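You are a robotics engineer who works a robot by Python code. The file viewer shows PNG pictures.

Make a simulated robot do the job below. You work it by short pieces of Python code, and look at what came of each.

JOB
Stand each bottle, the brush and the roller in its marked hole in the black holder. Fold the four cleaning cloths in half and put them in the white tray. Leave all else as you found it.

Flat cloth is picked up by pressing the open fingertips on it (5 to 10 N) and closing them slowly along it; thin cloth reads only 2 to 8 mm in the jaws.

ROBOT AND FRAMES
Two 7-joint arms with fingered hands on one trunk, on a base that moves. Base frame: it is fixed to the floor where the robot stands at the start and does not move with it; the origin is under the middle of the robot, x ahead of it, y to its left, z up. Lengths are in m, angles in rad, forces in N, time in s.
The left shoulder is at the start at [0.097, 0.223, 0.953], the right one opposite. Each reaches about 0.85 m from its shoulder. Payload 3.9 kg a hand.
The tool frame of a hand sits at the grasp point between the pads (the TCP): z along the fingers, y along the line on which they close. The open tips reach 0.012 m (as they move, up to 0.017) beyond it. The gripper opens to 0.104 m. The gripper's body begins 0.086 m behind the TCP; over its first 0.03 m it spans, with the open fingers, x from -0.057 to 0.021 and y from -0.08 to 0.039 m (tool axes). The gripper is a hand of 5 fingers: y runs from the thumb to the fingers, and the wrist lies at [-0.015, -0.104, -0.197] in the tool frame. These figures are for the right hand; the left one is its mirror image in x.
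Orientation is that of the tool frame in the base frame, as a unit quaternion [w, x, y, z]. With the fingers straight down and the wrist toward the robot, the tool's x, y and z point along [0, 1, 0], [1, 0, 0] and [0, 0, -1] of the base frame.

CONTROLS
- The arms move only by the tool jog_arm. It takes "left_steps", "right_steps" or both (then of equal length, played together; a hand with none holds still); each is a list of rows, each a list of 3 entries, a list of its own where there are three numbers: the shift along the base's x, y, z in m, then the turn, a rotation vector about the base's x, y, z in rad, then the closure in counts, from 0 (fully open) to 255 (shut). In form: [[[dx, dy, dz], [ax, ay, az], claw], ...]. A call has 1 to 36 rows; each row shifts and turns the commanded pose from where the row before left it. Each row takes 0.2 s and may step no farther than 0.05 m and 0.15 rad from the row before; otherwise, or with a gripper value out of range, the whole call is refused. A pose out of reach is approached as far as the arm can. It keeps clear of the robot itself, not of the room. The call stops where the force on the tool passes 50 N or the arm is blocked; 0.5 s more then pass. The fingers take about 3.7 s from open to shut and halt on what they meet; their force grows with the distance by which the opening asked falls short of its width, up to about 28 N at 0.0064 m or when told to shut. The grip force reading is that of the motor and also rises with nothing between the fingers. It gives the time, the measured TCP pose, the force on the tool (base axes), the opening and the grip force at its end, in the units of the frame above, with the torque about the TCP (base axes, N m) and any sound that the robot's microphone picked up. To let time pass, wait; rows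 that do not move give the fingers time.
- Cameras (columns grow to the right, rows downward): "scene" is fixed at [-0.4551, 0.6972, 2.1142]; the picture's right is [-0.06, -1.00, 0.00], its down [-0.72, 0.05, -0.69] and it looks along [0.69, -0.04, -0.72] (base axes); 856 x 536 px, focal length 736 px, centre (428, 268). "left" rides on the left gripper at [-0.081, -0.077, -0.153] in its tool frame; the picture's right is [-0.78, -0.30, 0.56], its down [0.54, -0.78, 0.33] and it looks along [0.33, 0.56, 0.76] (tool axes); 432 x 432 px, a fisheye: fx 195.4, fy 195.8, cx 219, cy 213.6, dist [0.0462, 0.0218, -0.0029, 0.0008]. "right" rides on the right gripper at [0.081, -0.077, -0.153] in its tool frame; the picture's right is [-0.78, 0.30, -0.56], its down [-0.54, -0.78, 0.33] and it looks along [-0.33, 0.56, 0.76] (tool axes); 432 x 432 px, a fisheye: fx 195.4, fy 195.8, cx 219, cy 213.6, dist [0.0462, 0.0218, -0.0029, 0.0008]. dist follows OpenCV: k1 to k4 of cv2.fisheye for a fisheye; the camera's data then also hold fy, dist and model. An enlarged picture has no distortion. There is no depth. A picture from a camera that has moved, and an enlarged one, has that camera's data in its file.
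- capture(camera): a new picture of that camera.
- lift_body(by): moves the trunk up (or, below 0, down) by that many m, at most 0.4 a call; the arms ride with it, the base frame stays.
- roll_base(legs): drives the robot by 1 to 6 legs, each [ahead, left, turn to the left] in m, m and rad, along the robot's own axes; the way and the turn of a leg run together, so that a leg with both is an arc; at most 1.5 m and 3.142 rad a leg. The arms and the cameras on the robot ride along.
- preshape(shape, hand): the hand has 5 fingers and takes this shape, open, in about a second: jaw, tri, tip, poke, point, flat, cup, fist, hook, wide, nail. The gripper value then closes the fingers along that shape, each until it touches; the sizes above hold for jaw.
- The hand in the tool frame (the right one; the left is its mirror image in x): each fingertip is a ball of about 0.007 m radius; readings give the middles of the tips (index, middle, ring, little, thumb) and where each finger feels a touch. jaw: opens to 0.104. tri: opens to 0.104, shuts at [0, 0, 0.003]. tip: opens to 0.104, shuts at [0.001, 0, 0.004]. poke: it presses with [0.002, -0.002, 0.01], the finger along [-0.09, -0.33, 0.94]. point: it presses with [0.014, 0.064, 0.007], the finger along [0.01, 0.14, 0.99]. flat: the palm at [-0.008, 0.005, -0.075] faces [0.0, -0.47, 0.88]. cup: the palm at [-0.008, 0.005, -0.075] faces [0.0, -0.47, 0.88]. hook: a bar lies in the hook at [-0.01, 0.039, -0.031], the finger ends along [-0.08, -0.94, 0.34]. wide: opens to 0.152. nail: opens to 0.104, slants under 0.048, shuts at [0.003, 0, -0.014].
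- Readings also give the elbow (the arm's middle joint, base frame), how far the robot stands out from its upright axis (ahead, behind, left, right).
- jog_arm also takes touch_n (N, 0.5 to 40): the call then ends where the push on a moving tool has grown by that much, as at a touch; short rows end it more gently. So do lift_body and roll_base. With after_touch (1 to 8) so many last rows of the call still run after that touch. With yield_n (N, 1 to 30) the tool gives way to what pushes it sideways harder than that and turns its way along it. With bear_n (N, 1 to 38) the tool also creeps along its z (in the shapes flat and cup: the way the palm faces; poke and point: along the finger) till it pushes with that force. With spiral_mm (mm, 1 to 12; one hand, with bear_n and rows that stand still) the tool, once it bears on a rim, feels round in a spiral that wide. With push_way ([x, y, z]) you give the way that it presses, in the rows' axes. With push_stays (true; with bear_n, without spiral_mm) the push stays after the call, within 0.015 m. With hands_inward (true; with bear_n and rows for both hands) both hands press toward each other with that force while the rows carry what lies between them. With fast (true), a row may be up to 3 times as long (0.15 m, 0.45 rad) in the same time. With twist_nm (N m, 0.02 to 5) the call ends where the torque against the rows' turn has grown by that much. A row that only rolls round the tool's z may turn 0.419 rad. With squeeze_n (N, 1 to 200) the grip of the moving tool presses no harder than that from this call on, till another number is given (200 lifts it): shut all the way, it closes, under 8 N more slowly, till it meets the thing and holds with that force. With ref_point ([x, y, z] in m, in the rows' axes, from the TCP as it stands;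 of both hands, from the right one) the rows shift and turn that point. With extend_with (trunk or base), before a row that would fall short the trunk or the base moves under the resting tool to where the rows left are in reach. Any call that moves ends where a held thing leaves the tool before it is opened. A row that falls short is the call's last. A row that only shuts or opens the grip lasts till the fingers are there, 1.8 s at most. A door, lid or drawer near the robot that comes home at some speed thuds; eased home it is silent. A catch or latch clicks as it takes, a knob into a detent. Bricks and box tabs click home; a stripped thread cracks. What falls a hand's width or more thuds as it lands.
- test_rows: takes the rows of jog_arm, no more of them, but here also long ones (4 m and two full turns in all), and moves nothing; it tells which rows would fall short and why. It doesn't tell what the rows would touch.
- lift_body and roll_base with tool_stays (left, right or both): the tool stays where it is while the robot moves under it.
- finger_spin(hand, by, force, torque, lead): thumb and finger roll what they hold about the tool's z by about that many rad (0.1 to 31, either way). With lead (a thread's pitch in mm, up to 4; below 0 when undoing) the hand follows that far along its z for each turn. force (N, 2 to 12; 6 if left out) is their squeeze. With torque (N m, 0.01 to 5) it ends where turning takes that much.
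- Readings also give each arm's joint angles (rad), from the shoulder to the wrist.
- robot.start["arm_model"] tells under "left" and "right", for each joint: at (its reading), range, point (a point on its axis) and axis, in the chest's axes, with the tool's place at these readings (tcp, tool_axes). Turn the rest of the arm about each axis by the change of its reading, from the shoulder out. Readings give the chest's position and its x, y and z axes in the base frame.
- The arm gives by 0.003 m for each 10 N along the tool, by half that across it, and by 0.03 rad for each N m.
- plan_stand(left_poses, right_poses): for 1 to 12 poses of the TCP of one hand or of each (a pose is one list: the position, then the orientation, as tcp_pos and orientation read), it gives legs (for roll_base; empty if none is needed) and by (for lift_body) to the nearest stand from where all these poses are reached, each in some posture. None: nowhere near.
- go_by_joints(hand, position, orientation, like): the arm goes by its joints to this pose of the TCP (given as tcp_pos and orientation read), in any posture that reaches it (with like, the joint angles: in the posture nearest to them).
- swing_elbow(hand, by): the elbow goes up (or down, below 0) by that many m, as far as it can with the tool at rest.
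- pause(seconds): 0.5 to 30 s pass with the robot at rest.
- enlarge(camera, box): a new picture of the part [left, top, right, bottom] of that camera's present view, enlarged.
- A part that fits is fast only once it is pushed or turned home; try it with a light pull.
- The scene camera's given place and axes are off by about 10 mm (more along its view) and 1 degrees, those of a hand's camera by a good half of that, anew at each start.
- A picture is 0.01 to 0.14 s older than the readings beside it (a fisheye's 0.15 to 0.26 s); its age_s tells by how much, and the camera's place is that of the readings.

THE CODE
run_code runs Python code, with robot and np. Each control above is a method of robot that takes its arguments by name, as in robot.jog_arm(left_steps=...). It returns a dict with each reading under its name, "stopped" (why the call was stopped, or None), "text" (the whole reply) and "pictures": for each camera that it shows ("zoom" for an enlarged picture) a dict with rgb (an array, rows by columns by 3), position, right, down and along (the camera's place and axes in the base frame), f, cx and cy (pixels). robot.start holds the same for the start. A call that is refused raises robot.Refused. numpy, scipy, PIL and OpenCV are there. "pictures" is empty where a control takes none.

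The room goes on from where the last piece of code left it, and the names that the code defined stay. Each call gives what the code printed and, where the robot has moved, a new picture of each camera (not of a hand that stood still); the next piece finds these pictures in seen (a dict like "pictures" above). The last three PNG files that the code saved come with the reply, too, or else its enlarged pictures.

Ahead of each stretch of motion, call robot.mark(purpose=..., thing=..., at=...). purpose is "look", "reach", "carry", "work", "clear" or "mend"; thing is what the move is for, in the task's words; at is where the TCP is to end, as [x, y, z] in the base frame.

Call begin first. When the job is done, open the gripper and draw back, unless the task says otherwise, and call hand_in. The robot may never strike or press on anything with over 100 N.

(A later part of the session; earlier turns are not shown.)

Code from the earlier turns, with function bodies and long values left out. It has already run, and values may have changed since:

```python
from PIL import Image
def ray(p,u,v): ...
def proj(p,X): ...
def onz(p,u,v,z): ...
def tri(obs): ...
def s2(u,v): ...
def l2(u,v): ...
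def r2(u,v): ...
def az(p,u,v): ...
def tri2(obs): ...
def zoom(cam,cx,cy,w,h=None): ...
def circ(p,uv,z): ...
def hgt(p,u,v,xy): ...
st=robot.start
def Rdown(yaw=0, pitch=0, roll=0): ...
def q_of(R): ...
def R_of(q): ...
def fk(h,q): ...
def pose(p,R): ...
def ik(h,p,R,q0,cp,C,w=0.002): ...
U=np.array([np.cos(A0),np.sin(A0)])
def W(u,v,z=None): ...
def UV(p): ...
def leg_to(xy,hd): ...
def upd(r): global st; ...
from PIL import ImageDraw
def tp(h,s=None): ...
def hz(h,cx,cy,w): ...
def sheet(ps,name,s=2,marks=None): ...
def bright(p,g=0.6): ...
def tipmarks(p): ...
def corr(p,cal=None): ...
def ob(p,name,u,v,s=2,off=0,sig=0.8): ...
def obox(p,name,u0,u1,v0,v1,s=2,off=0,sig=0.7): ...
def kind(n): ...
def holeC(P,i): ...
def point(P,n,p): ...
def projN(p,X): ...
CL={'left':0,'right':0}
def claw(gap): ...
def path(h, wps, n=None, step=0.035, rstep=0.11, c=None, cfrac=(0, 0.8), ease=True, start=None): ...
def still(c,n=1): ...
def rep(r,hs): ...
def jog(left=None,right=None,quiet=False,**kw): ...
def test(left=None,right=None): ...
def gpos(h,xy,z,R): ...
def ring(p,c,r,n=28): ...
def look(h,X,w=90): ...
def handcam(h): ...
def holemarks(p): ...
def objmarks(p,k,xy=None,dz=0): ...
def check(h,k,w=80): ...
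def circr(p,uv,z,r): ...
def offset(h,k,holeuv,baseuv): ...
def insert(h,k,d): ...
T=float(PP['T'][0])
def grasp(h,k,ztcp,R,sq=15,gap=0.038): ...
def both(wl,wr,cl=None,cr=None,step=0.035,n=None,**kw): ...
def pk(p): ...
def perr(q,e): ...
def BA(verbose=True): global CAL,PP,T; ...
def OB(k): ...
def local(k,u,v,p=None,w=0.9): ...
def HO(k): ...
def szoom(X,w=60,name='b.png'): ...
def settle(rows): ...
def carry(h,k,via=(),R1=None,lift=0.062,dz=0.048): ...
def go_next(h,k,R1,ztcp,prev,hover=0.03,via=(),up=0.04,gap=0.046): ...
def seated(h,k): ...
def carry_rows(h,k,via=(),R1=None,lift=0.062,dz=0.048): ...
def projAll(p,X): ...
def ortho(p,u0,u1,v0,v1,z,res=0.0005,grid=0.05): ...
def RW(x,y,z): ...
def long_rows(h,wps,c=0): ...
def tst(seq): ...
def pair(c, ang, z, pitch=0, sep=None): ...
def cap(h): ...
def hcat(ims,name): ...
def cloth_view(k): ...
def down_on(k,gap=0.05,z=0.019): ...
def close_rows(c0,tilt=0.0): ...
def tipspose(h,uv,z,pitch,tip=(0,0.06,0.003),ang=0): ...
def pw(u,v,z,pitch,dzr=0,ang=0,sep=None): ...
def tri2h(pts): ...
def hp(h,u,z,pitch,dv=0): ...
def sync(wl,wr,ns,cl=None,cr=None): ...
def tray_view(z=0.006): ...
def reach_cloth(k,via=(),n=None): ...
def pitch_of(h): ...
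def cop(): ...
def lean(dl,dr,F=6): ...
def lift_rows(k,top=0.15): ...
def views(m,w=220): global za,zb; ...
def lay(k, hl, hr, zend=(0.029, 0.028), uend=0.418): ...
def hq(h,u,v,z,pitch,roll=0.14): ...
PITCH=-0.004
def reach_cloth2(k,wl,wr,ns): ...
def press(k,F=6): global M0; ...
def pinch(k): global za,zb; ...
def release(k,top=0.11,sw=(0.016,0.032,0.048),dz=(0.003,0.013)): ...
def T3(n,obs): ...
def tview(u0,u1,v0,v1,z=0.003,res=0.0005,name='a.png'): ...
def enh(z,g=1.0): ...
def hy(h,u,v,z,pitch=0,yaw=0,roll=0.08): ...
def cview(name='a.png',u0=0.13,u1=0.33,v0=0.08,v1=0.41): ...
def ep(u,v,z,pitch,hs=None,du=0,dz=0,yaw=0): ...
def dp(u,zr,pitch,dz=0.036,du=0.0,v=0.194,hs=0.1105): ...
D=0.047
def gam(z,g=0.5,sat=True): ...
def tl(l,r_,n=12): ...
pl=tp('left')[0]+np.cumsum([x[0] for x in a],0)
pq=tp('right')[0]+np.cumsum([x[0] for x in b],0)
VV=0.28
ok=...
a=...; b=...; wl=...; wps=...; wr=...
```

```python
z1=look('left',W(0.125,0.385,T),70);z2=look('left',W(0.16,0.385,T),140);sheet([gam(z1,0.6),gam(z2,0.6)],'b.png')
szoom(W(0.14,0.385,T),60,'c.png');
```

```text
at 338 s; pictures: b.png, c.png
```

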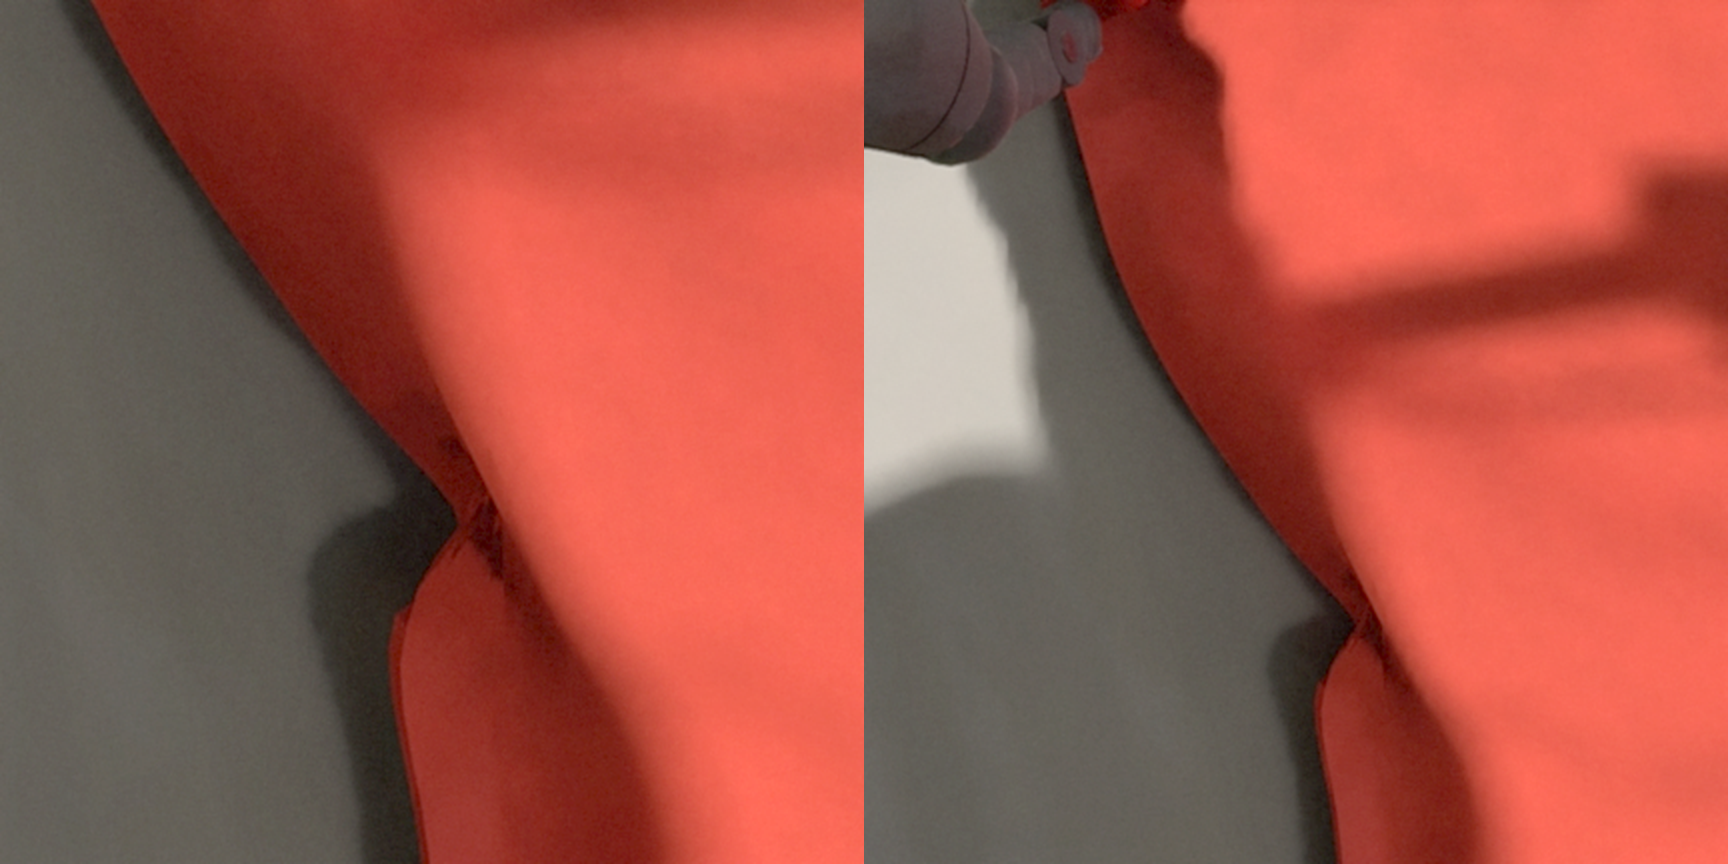

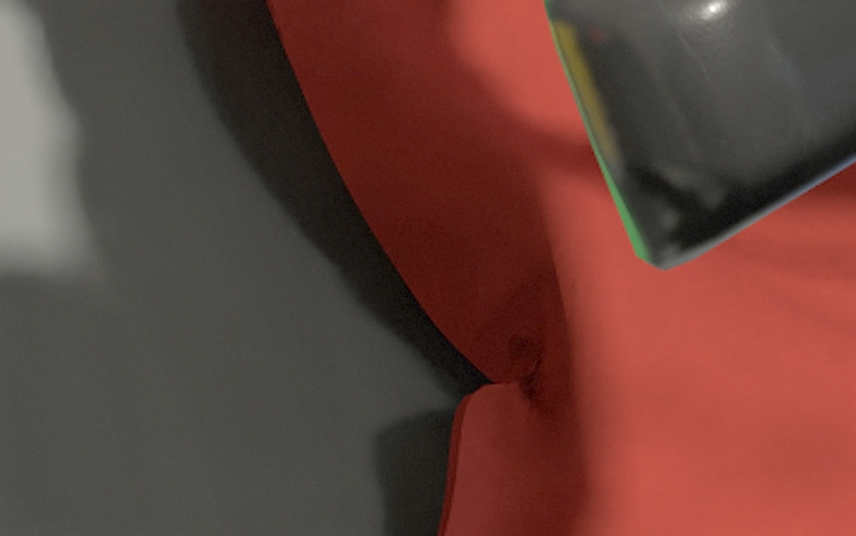

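```python
cg=claw(0.042)
robot.mark(purpose='mend',thing='red cloth',at=list(W(0.268,0.392,T+0.014)))
l=hy('left',0.235,0.392,0.0155,0.0)
a,b=sync([l],[tp('right')],[2],cl=[255],cr=[cg])
for x in b: x[2]=cg
jog(a,b,quiet=True)
jog(still(255,2),None,bear_n=4)
n=11;c1=claw(0.066)
rows=[[[float(x) for x in np.r_[0.003*U,0]],[0,0,0],int(round(255+(c1-255)*(i+1)/n))] for i in range(n)]
r=jog(rows+still(c1,1),None,bear_n=4)
p,R=tp('left');print([UV(p+R@np.array(x))-[0,0,T] for x in st['left_fingertips'][0::4]])
tview(0.02,0.35,0.11,0.45)
za=look('left',W(0.26,0.38,T),170);zb=look('right',W(0.26,0.36,T),110);sheet([bright(za,0.5),bright(zb,0.5)],'b.png')
```

```text
t 340.2 stopped: None
left tcp [0.5738 0.5021 0.8125] uv [0.2347 0.3917] zaxis [ 0.0064 -0.0761 -0.9971] F [-0.2, 0.7, 2.2] M [-0.01, 0.0, 0.01] gap 0.0108 grip 12.0 elbow [0.394, 0.817, 1.02]
  | left joints allow a turn about the tool's z of: [4.014, -2.269]
t 343.2 stopped: None
left tcp [0.6072 0.5055 0.8113] uv [0.2683 0.3921] zaxis [ 0.0037 -0.079  -0.9969] F [-0.1, -0.1, 3.6] M [-0.03, 0.15, -0.01] gap 0.0678 grip 0.0 elbow [0.398, 0.813, 1.014]
  | left joints allow a turn about the tool's z of: [3.84, -2.269]
[array([0.3075, 0.3913, 0.0083]), array([0.2225, 0.3921, 0.0098])]
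at 343 s; pictures: scene, right, left, a.png, b.png
```

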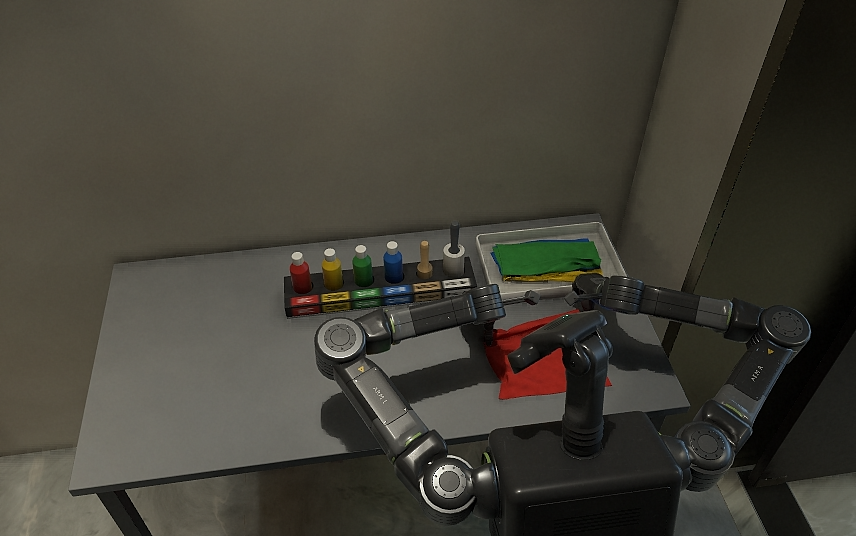

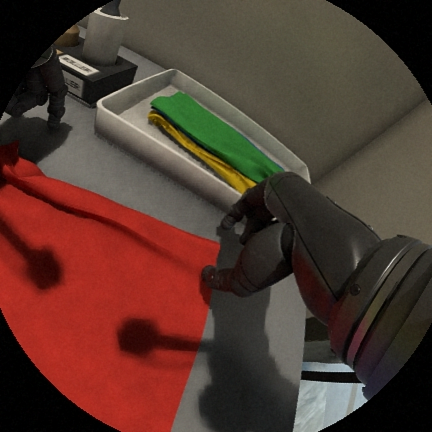

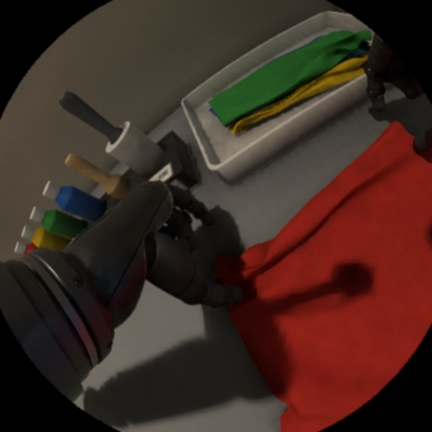

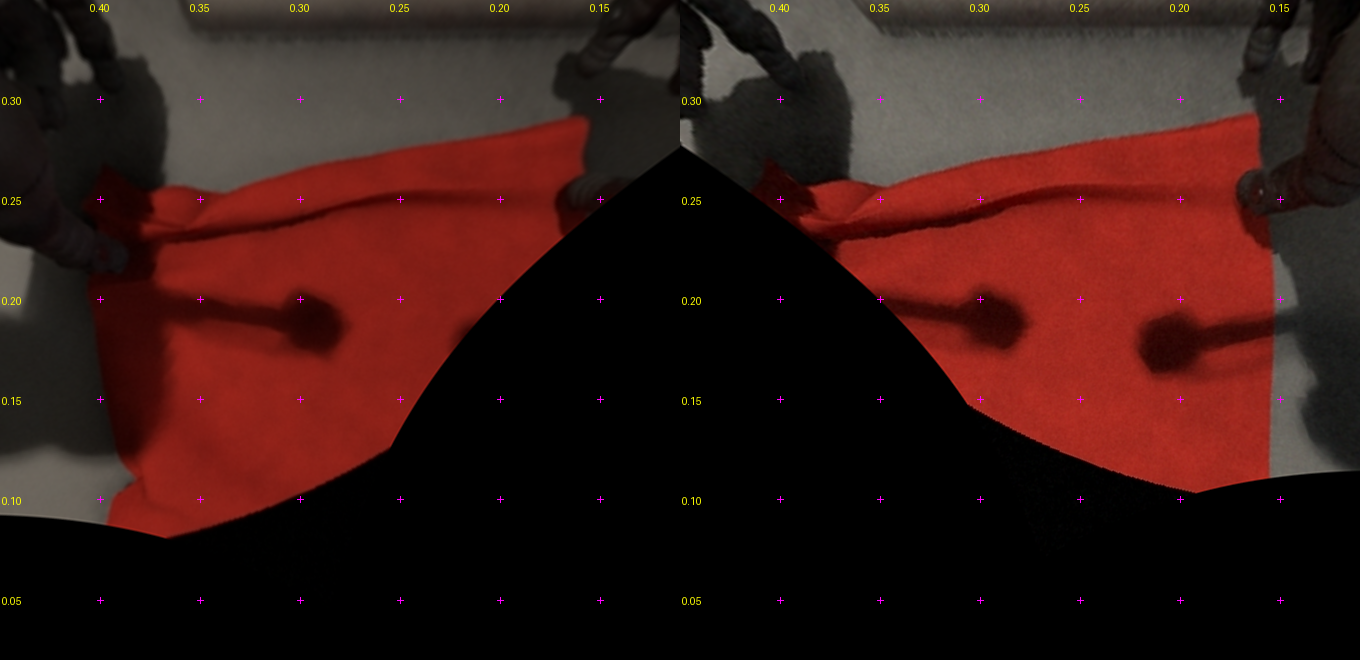

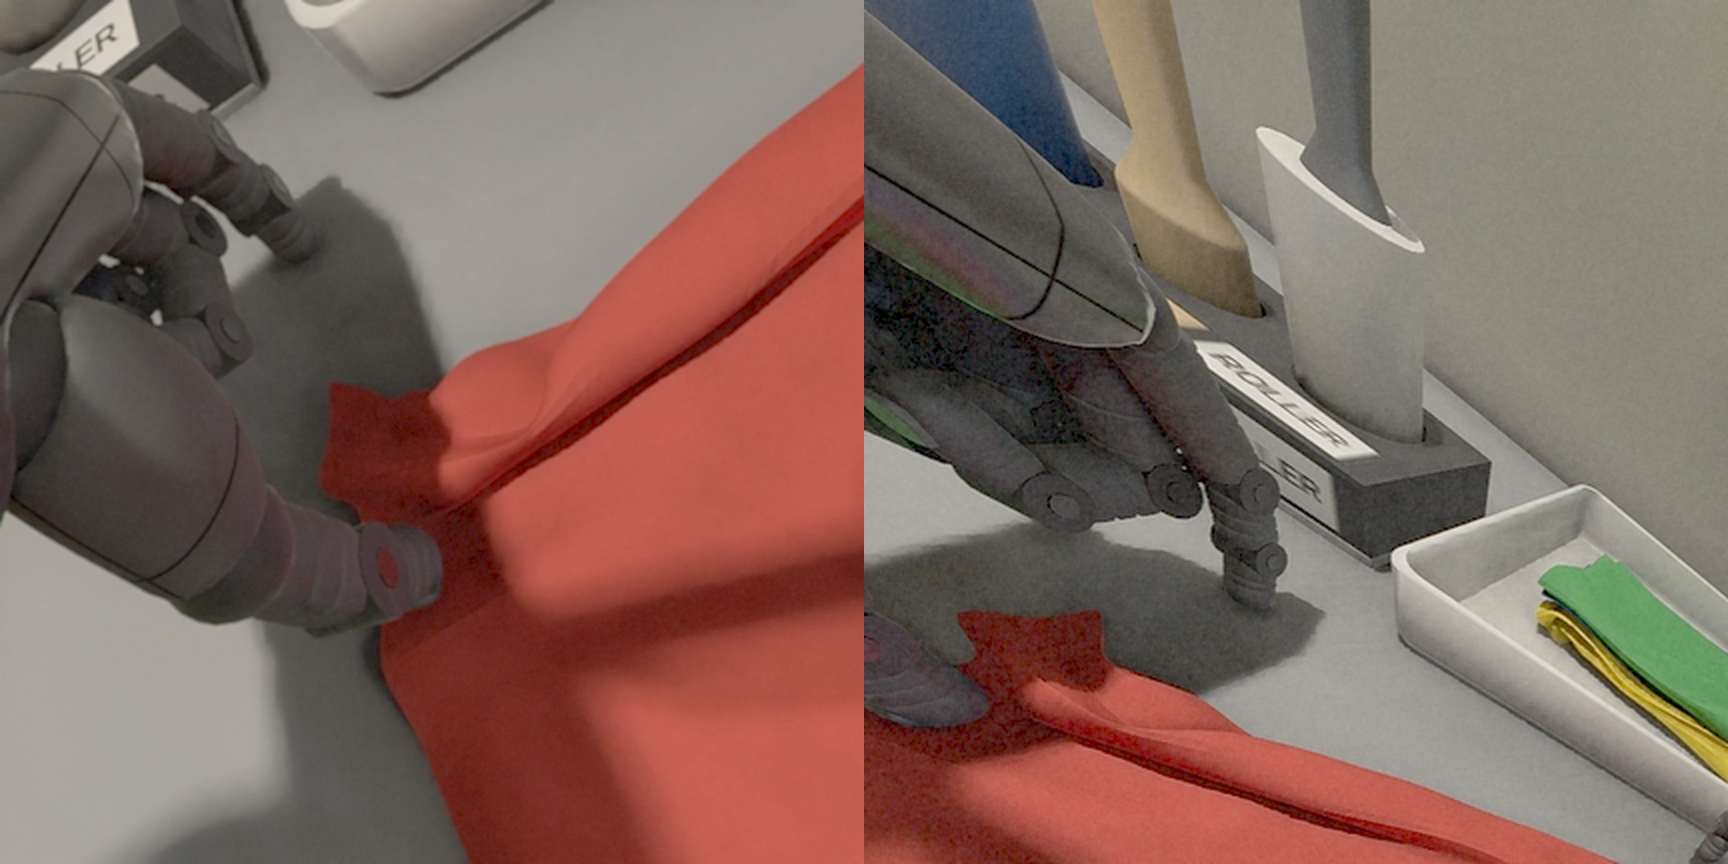

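```python
cg=claw(0.044)
pl,Rl=tp('left');pr,Rr=tp('right')
wl=[(pl+[0,0,0.028],Rl),hy('left',0.225,0.391,0.052,0.0),hy('left',0.195,0.389,0.045,PITCH)]
wr=[(pr+[0,0,0.022],Rr),hy('right',0.23,0.168,0.052,0.04),hy('right',0.195,0.169,0.045,PITCH)]
a,b=sync(wl,wr,[3,3,3],cl=[CL['left'],cg,cg],cr=[cg]*3)
robot.mark(purpose='reach',thing='red cloth',at=list(W(0.195,0.389,T+0.013)))
if test(a,b):
    jog(a+still(cg,2),b+still(cg,2));print(st['left_fingertips'][0::4],st['right_fingertips'][0::4]);tview(0.03,0.34,0.12,0.44,z=0.002,res=0.0004)
```

```text
t 345.5 stopped: None
left tcp [0.5348 0.4959 0.8428] uv [0.1954 0.389 ] zaxis [ 0.0078 -0.0775 -0.997 ] F [-0.2, 0.2, 0.4] M [-0.02, 0.02, 0.0] gap 0.0439 grip 0.1 elbow [0.388, 0.818, 1.037]
right tcp [0.5544 0.2769 0.8441] uv [0.1953 0.1691] zaxis [-0.0103  0.0745 -0.9972] F [-0.7, 0.4, 0.3] M [-0.05, -0.07, -0.06] gap 0.0444 grip 0.1 elbow [0.388, -0.055, 0.999]
  | left joints allow a turn about the tool's z of: [4.189, -2.269]
  | right joints allow a turn about the tool's z of: [5.411, -0.873]
[[0.0, 0.0291, 0.0034], [-0.0005, -0.0299, 0.0024]] [[0.0004, 0.0285, 0.0042], [0.0002, -0.03, 0.0027]]
at 346 s; pictures: scene, right, left, a.png
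```

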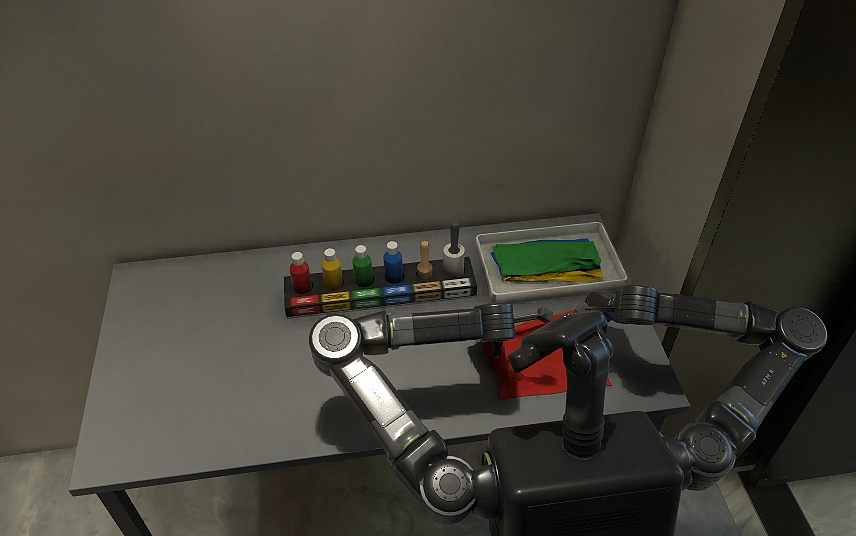

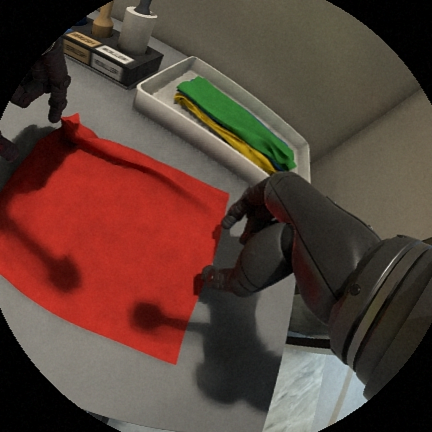

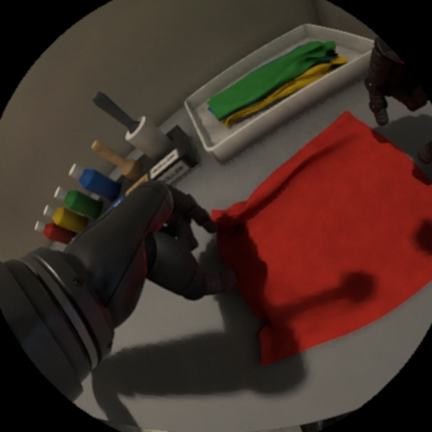

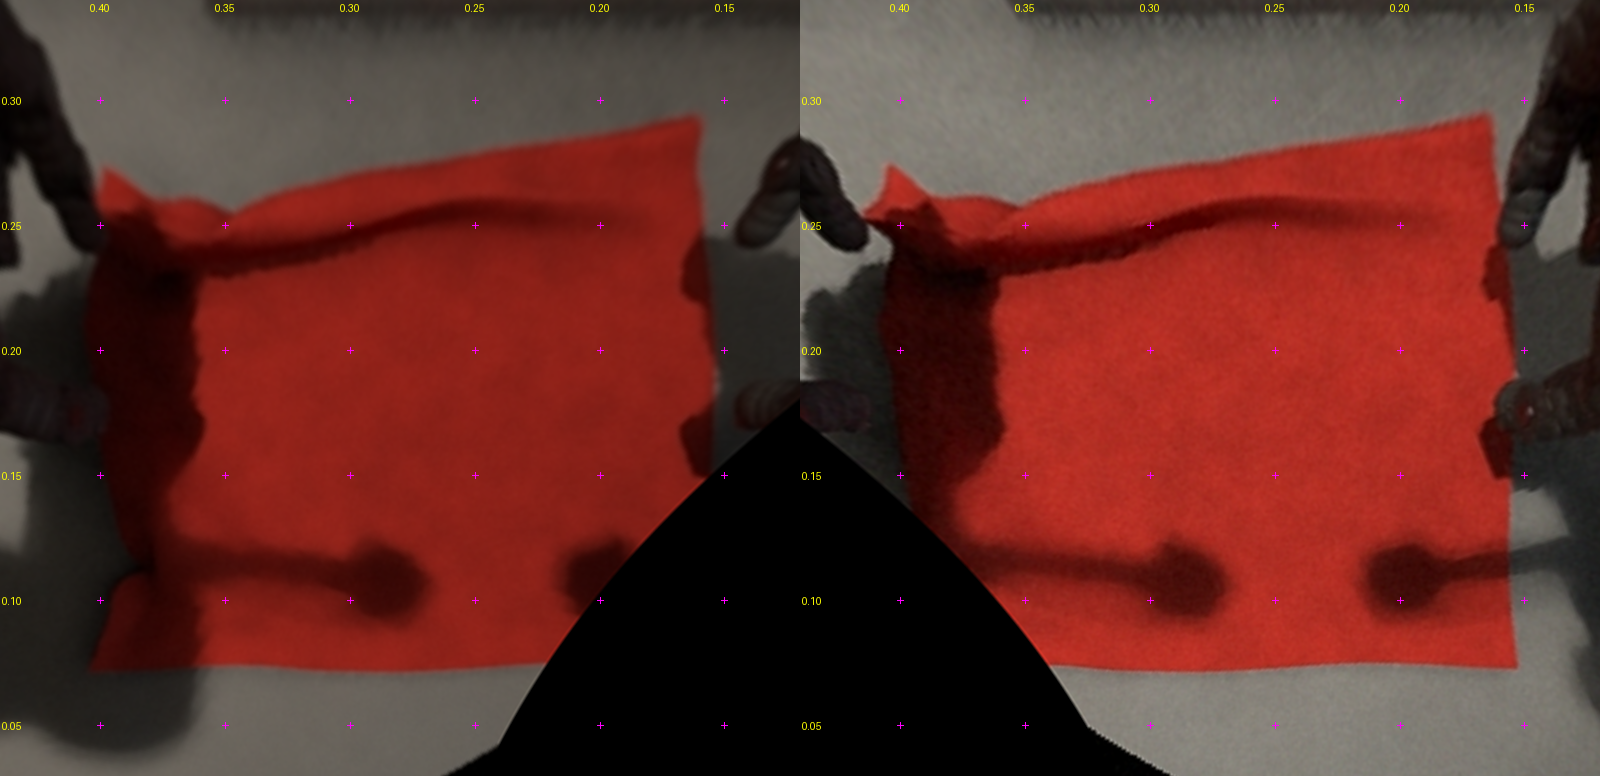

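```python
za=look('left',W(0.23,0.385,T),90);zb=look('right',W(0.23,0.385,T),55)
ims=[]
for z in (za,zb):
    im=Image.fromarray(gam(z,0.45)['rgb']).resize((864,864),Image.BICUBIC);d=ImageDraw.Draw(im)
    for u in (0.17,0.1975,0.21,0.22,0.23,0.24):
        for v in (0.375,0.39):
            c=2*proj(corr(z),W(u,v,T+0.003));d.ellipse([c[0]-3,c[1]-3,c[0]+3,c[1]+3],outline=(0,255,255))
            if v==0.375: d.text((c[0]+6,c[1]),'%.2f'%u,fill=(255,255,0))
    ims.append(im)
hcat(ims,'b.png')
```

```text
at 346 s; pictures: b.png
```

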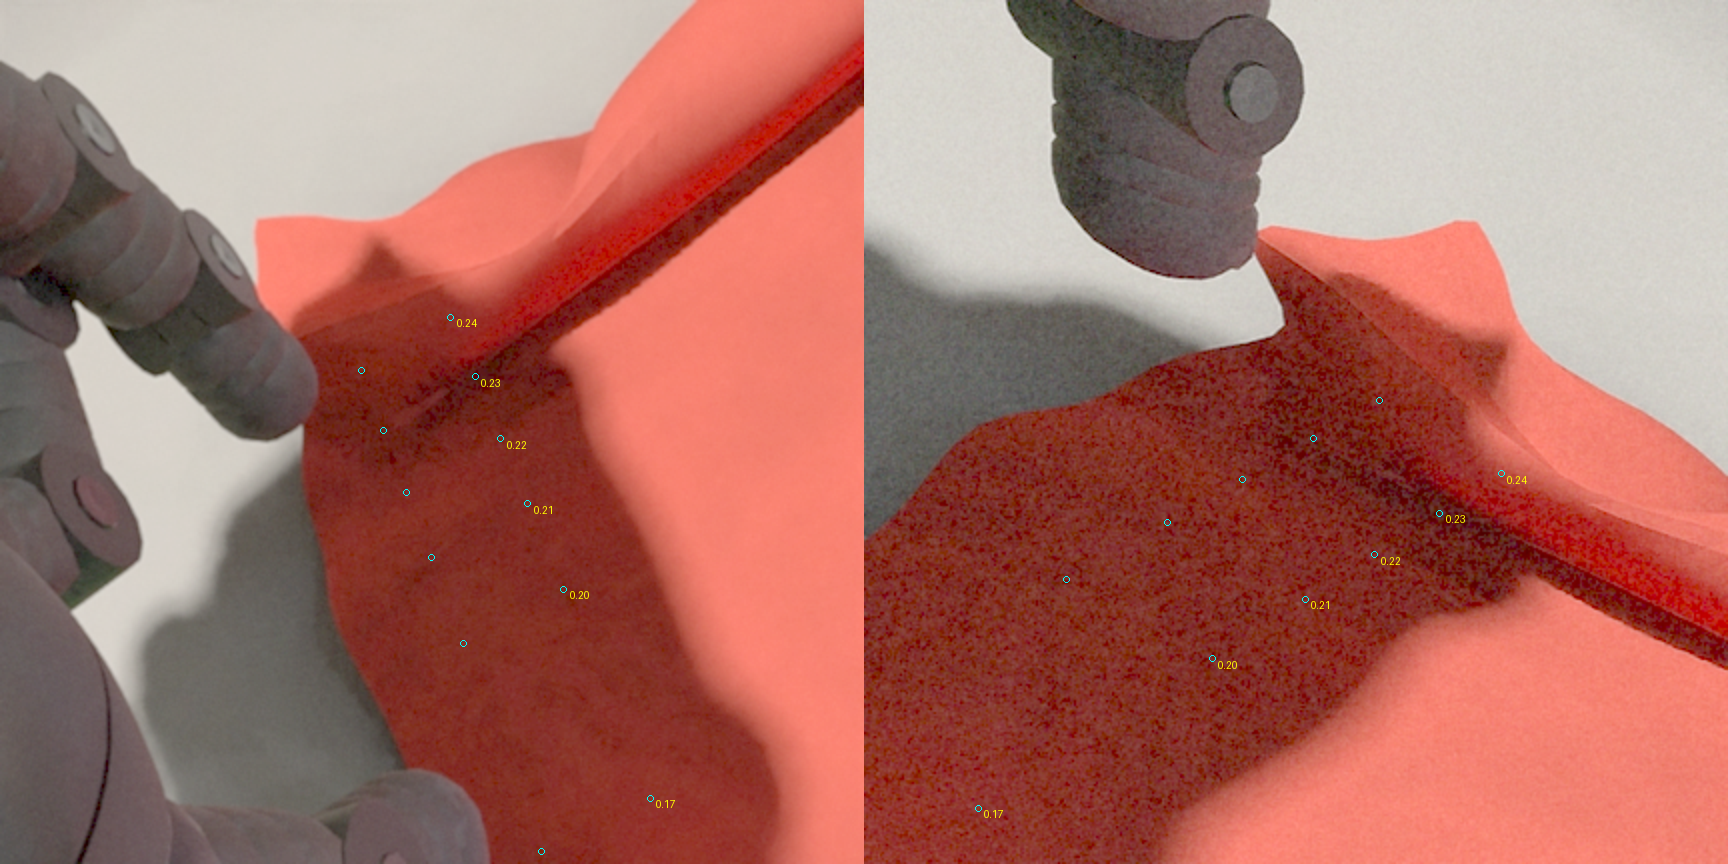

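```python
l=hy('left',0.1962,0.386,0.0168,0.013);r_=hy('right',0.1985,0.169,0.0168,0.021)
a,b=sync([(l[0]+[0,0,0.01],l[1]),l],[(r_[0]+[0,0,0.01],r_[1]),r_],[2,2])
jog(a+still(cg,1),b+still(cg,1),squeeze_n=12)
def tips():
    for h in CL:
        p,R=tp(h);print(h,[UV(p+R@np.array(x))-[0,0,T] for x in st[h+'_fingertips'][0::4]])
tips()
robot.mark(purpose='work',thing='red cloth',at=list(tp('left')[0]-[0,0,0.003]))
M0={h:(np.array(st[h+'_contact_force']),np.array(st[h+'_moment'])) for h in CL}
rows=[[[0,0,-0.002],[0,0,0],cg]]+still(cg,4)
r=jog(rows,rows,bear_n=7);cp_=cop();tips()
za=look('left',tp('left')[0],110);zb=look('right',tp('right')[0],110);sheet([bright(za,0.5),bright(zb,0.5)],'b.png')
```

```text
t 346.7 stopped: None
left tcp [0.5354 0.4931 0.8162] uv [0.1957 0.3862] zaxis [ 0.0215 -0.0769 -0.9968] F [-0.6, 0.4, 0.6] M [-0.03, -0.05, -0.01] gap 0.0439 grip 0.0 elbow [0.393, 0.816, 1.026]
right tcp [0.5579 0.2772 0.8162] uv [0.1988 0.1691] zaxis [ 0.0087  0.0867 -0.9962] F [-0.7, 0.1, 0.5] M [-0.02, -0.06, -0.05] gap 0.0444 grip 0.1 elbow [0.386, -0.0591, 0.988]
  | left joints allow a turn about the tool's z of: [4.189, -2.269]
  | right joints allow a turn about the tool's z of: [5.236, -0.873]
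left [array([0.2248, 0.3857, 0.0142]), array([0.1658, 0.3857, 0.0143])]
right [array([0.2274, 0.1699, 0.0135]), array([0.1689, 0.1695, 0.014 ])]
t 348.0 stopped: None
left tcp [0.5351 0.4924 0.8125] uv [0.1953 0.3855] zaxis [ 0.0161 -0.0799 -0.9967] F [-0.4, 0.7, 6.2] M [-0.03, 0.11, 0.0] gap 0.0445 grip 0.1 elbow [0.394, 0.815, 1.023]
right tcp [0.5577 0.2775 0.8135] uv [0.1986 0.1694] zaxis [ 0.0059  0.0866 -0.9962] F [-0.7, -0.5, 9.7] M [-0.07, 0.22, -0.03] gap 0.0443 grip 0.1 elbow [0.386, -0.059, 0.986]
  | left joints allow a turn about the tool's z of: [4.189, -1.571]
  | right joints allow a turn about the tool's z of: [5.236, -0.873]
left Fz 5.6000000000000005 Fu 0.226013678043357 cop -0.028901028233031784 pitch 0.008915122570626216
right Fz 9.2 Fu -0.053628336970461384 cop -0.030734611929953658 pitch 0.01362988915721811
left [array([0.2245, 0.3851, 0.0103]), array([0.1655, 0.3849, 0.0108])]
right [array([0.2272, 0.1702, 0.0107]), array([0.1695, 0.1697, 0.0107])]
at 348 s; pictures: scene, right, left, b.png
```

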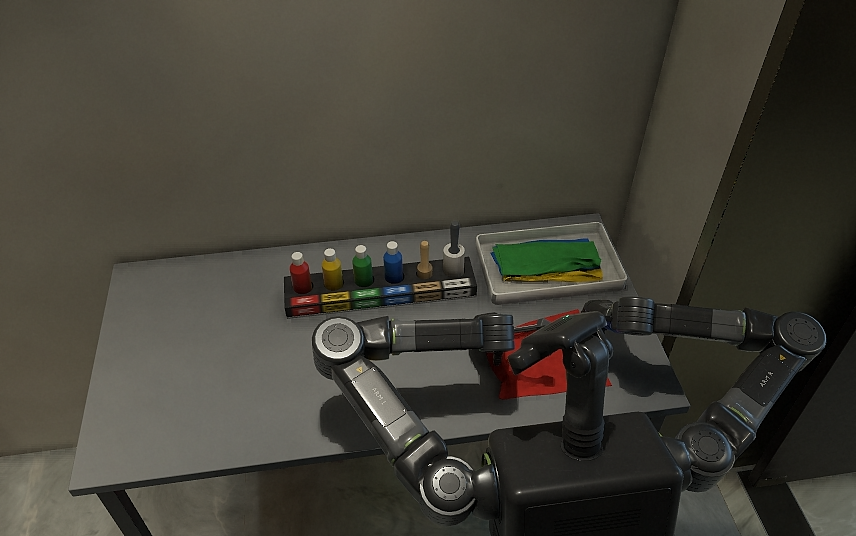

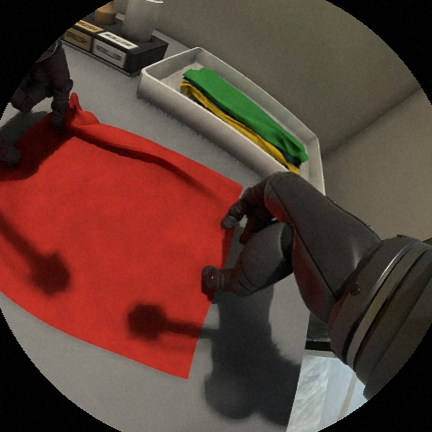

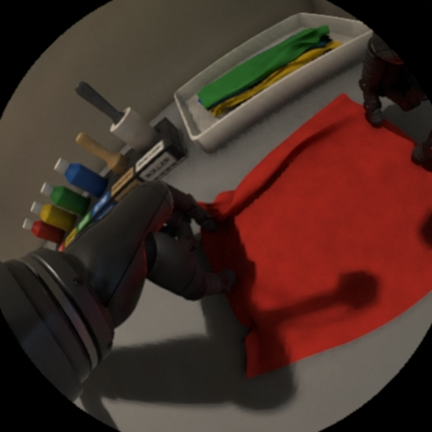

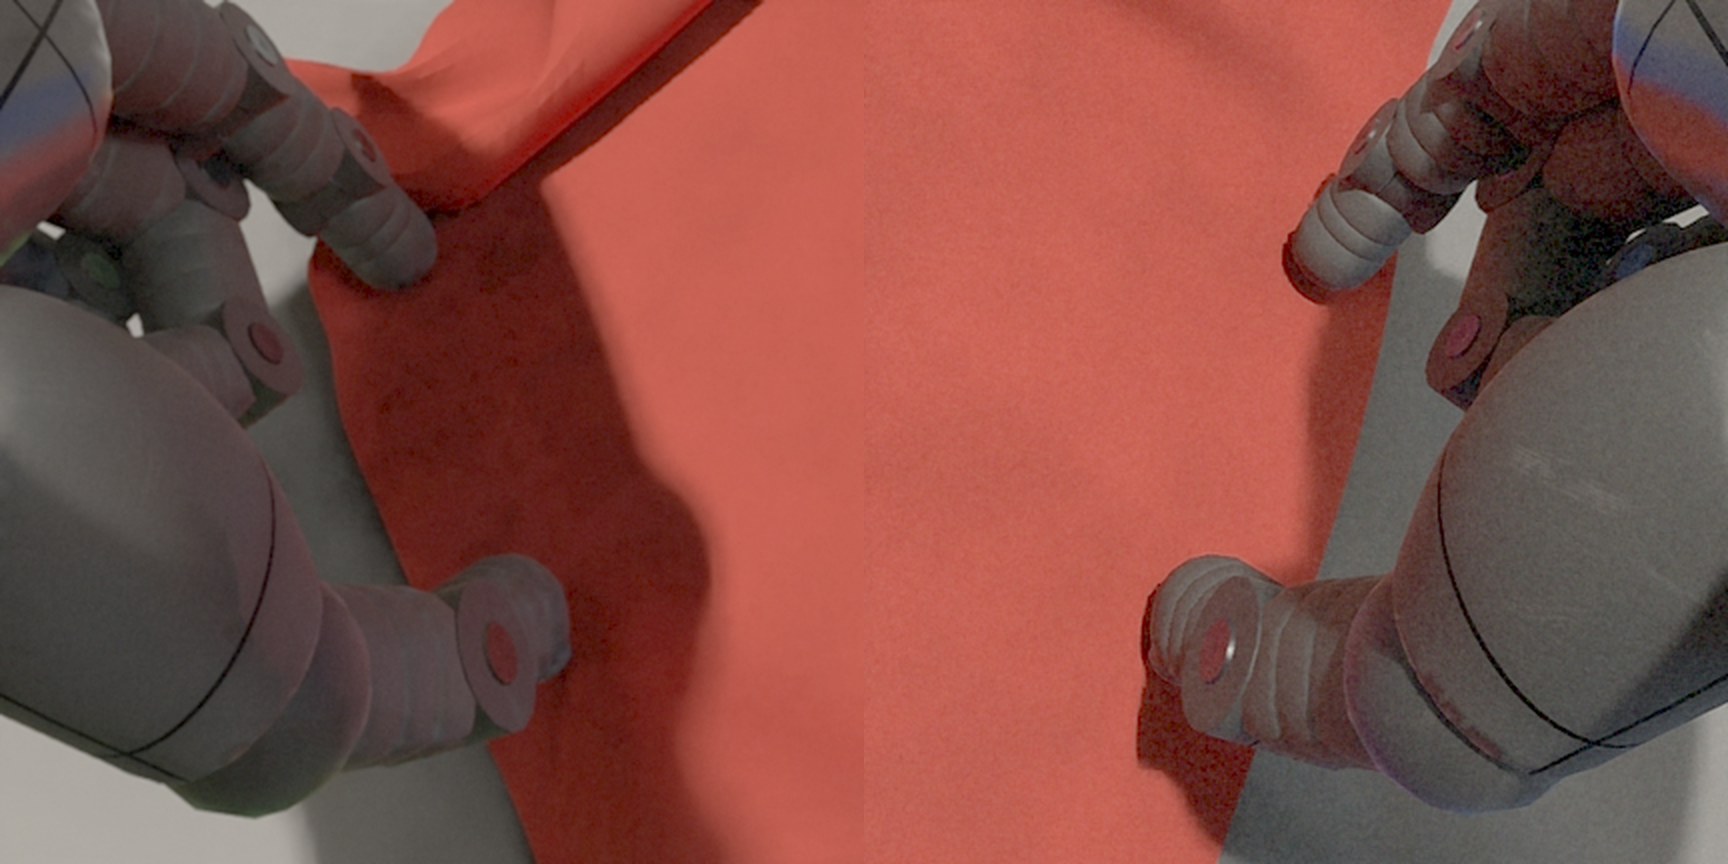

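```python
cp_=lean(-0.017,-0.026,F=7);tips()
if all(abs(v)<0.015 for v in cp_.values()) and all(st[h+'_contact_force'][2]-M0[h][0][2]>3 for h in CL):
    r=jog(still(255,3),still(255,3),bear_n=7,squeeze_n=12);tips()
za=look('left',tp('left')[0],110);zb=look('right',tp('right')[0],110);sheet([bright(za,0.5),bright(zb,0.5)],'b.png')
z1=look('left',tp('right')[0],70);z2=look('right',tp('left')[0],70);sheet([bright(z1,0.5),bright(z2,0.5)],'c.png')
tview(0.03,0.34,0.12,0.44,z=0.002,res=0.0004)
```

```text
t 349.4 stopped: None
left tcp [0.5357 0.4924 0.8125] uv [0.1959 0.3854] zaxis [ 0.0019 -0.0777 -0.997 ] F [-0.5, 0.6, 6.4] M [0.0, 0.04, -0.01] gap 0.0435 grip 0.1 elbow [0.394, 0.815, 1.023]
right tcp [0.5581 0.2774 0.8132] uv [0.199  0.1693] zaxis [-0.0107  0.0801 -0.9967] F [-0.4, -1.0, 7.3] M [-0.05, -0.2, -0.07] gap 0.0435 grip 0.1 elbow [0.388, -0.057, 0.987]
  | left joints allow a turn about the tool's z of: [4.189, -2.269]
  | right joints allow a turn about the tool's z of: [5.411, -0.873]
left Fz 5.800000000000001 Fu 0.11747586710255029 cop -0.015215620170821006 pitch -0.005065298462712382
right Fz 6.8 Fu 0.20048064655801023 cop 0.019787198930886367 pitch -0.003498097098311979
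left [array([0.225 , 0.385 , 0.0099]), array([0.166 , 0.3849, 0.0112])]
right [array([0.2275, 0.1701, 0.0099]), array([0.1688, 0.17  , 0.0107])]
at 349 s; pictures: scene, b.png, c.png, a.png
```

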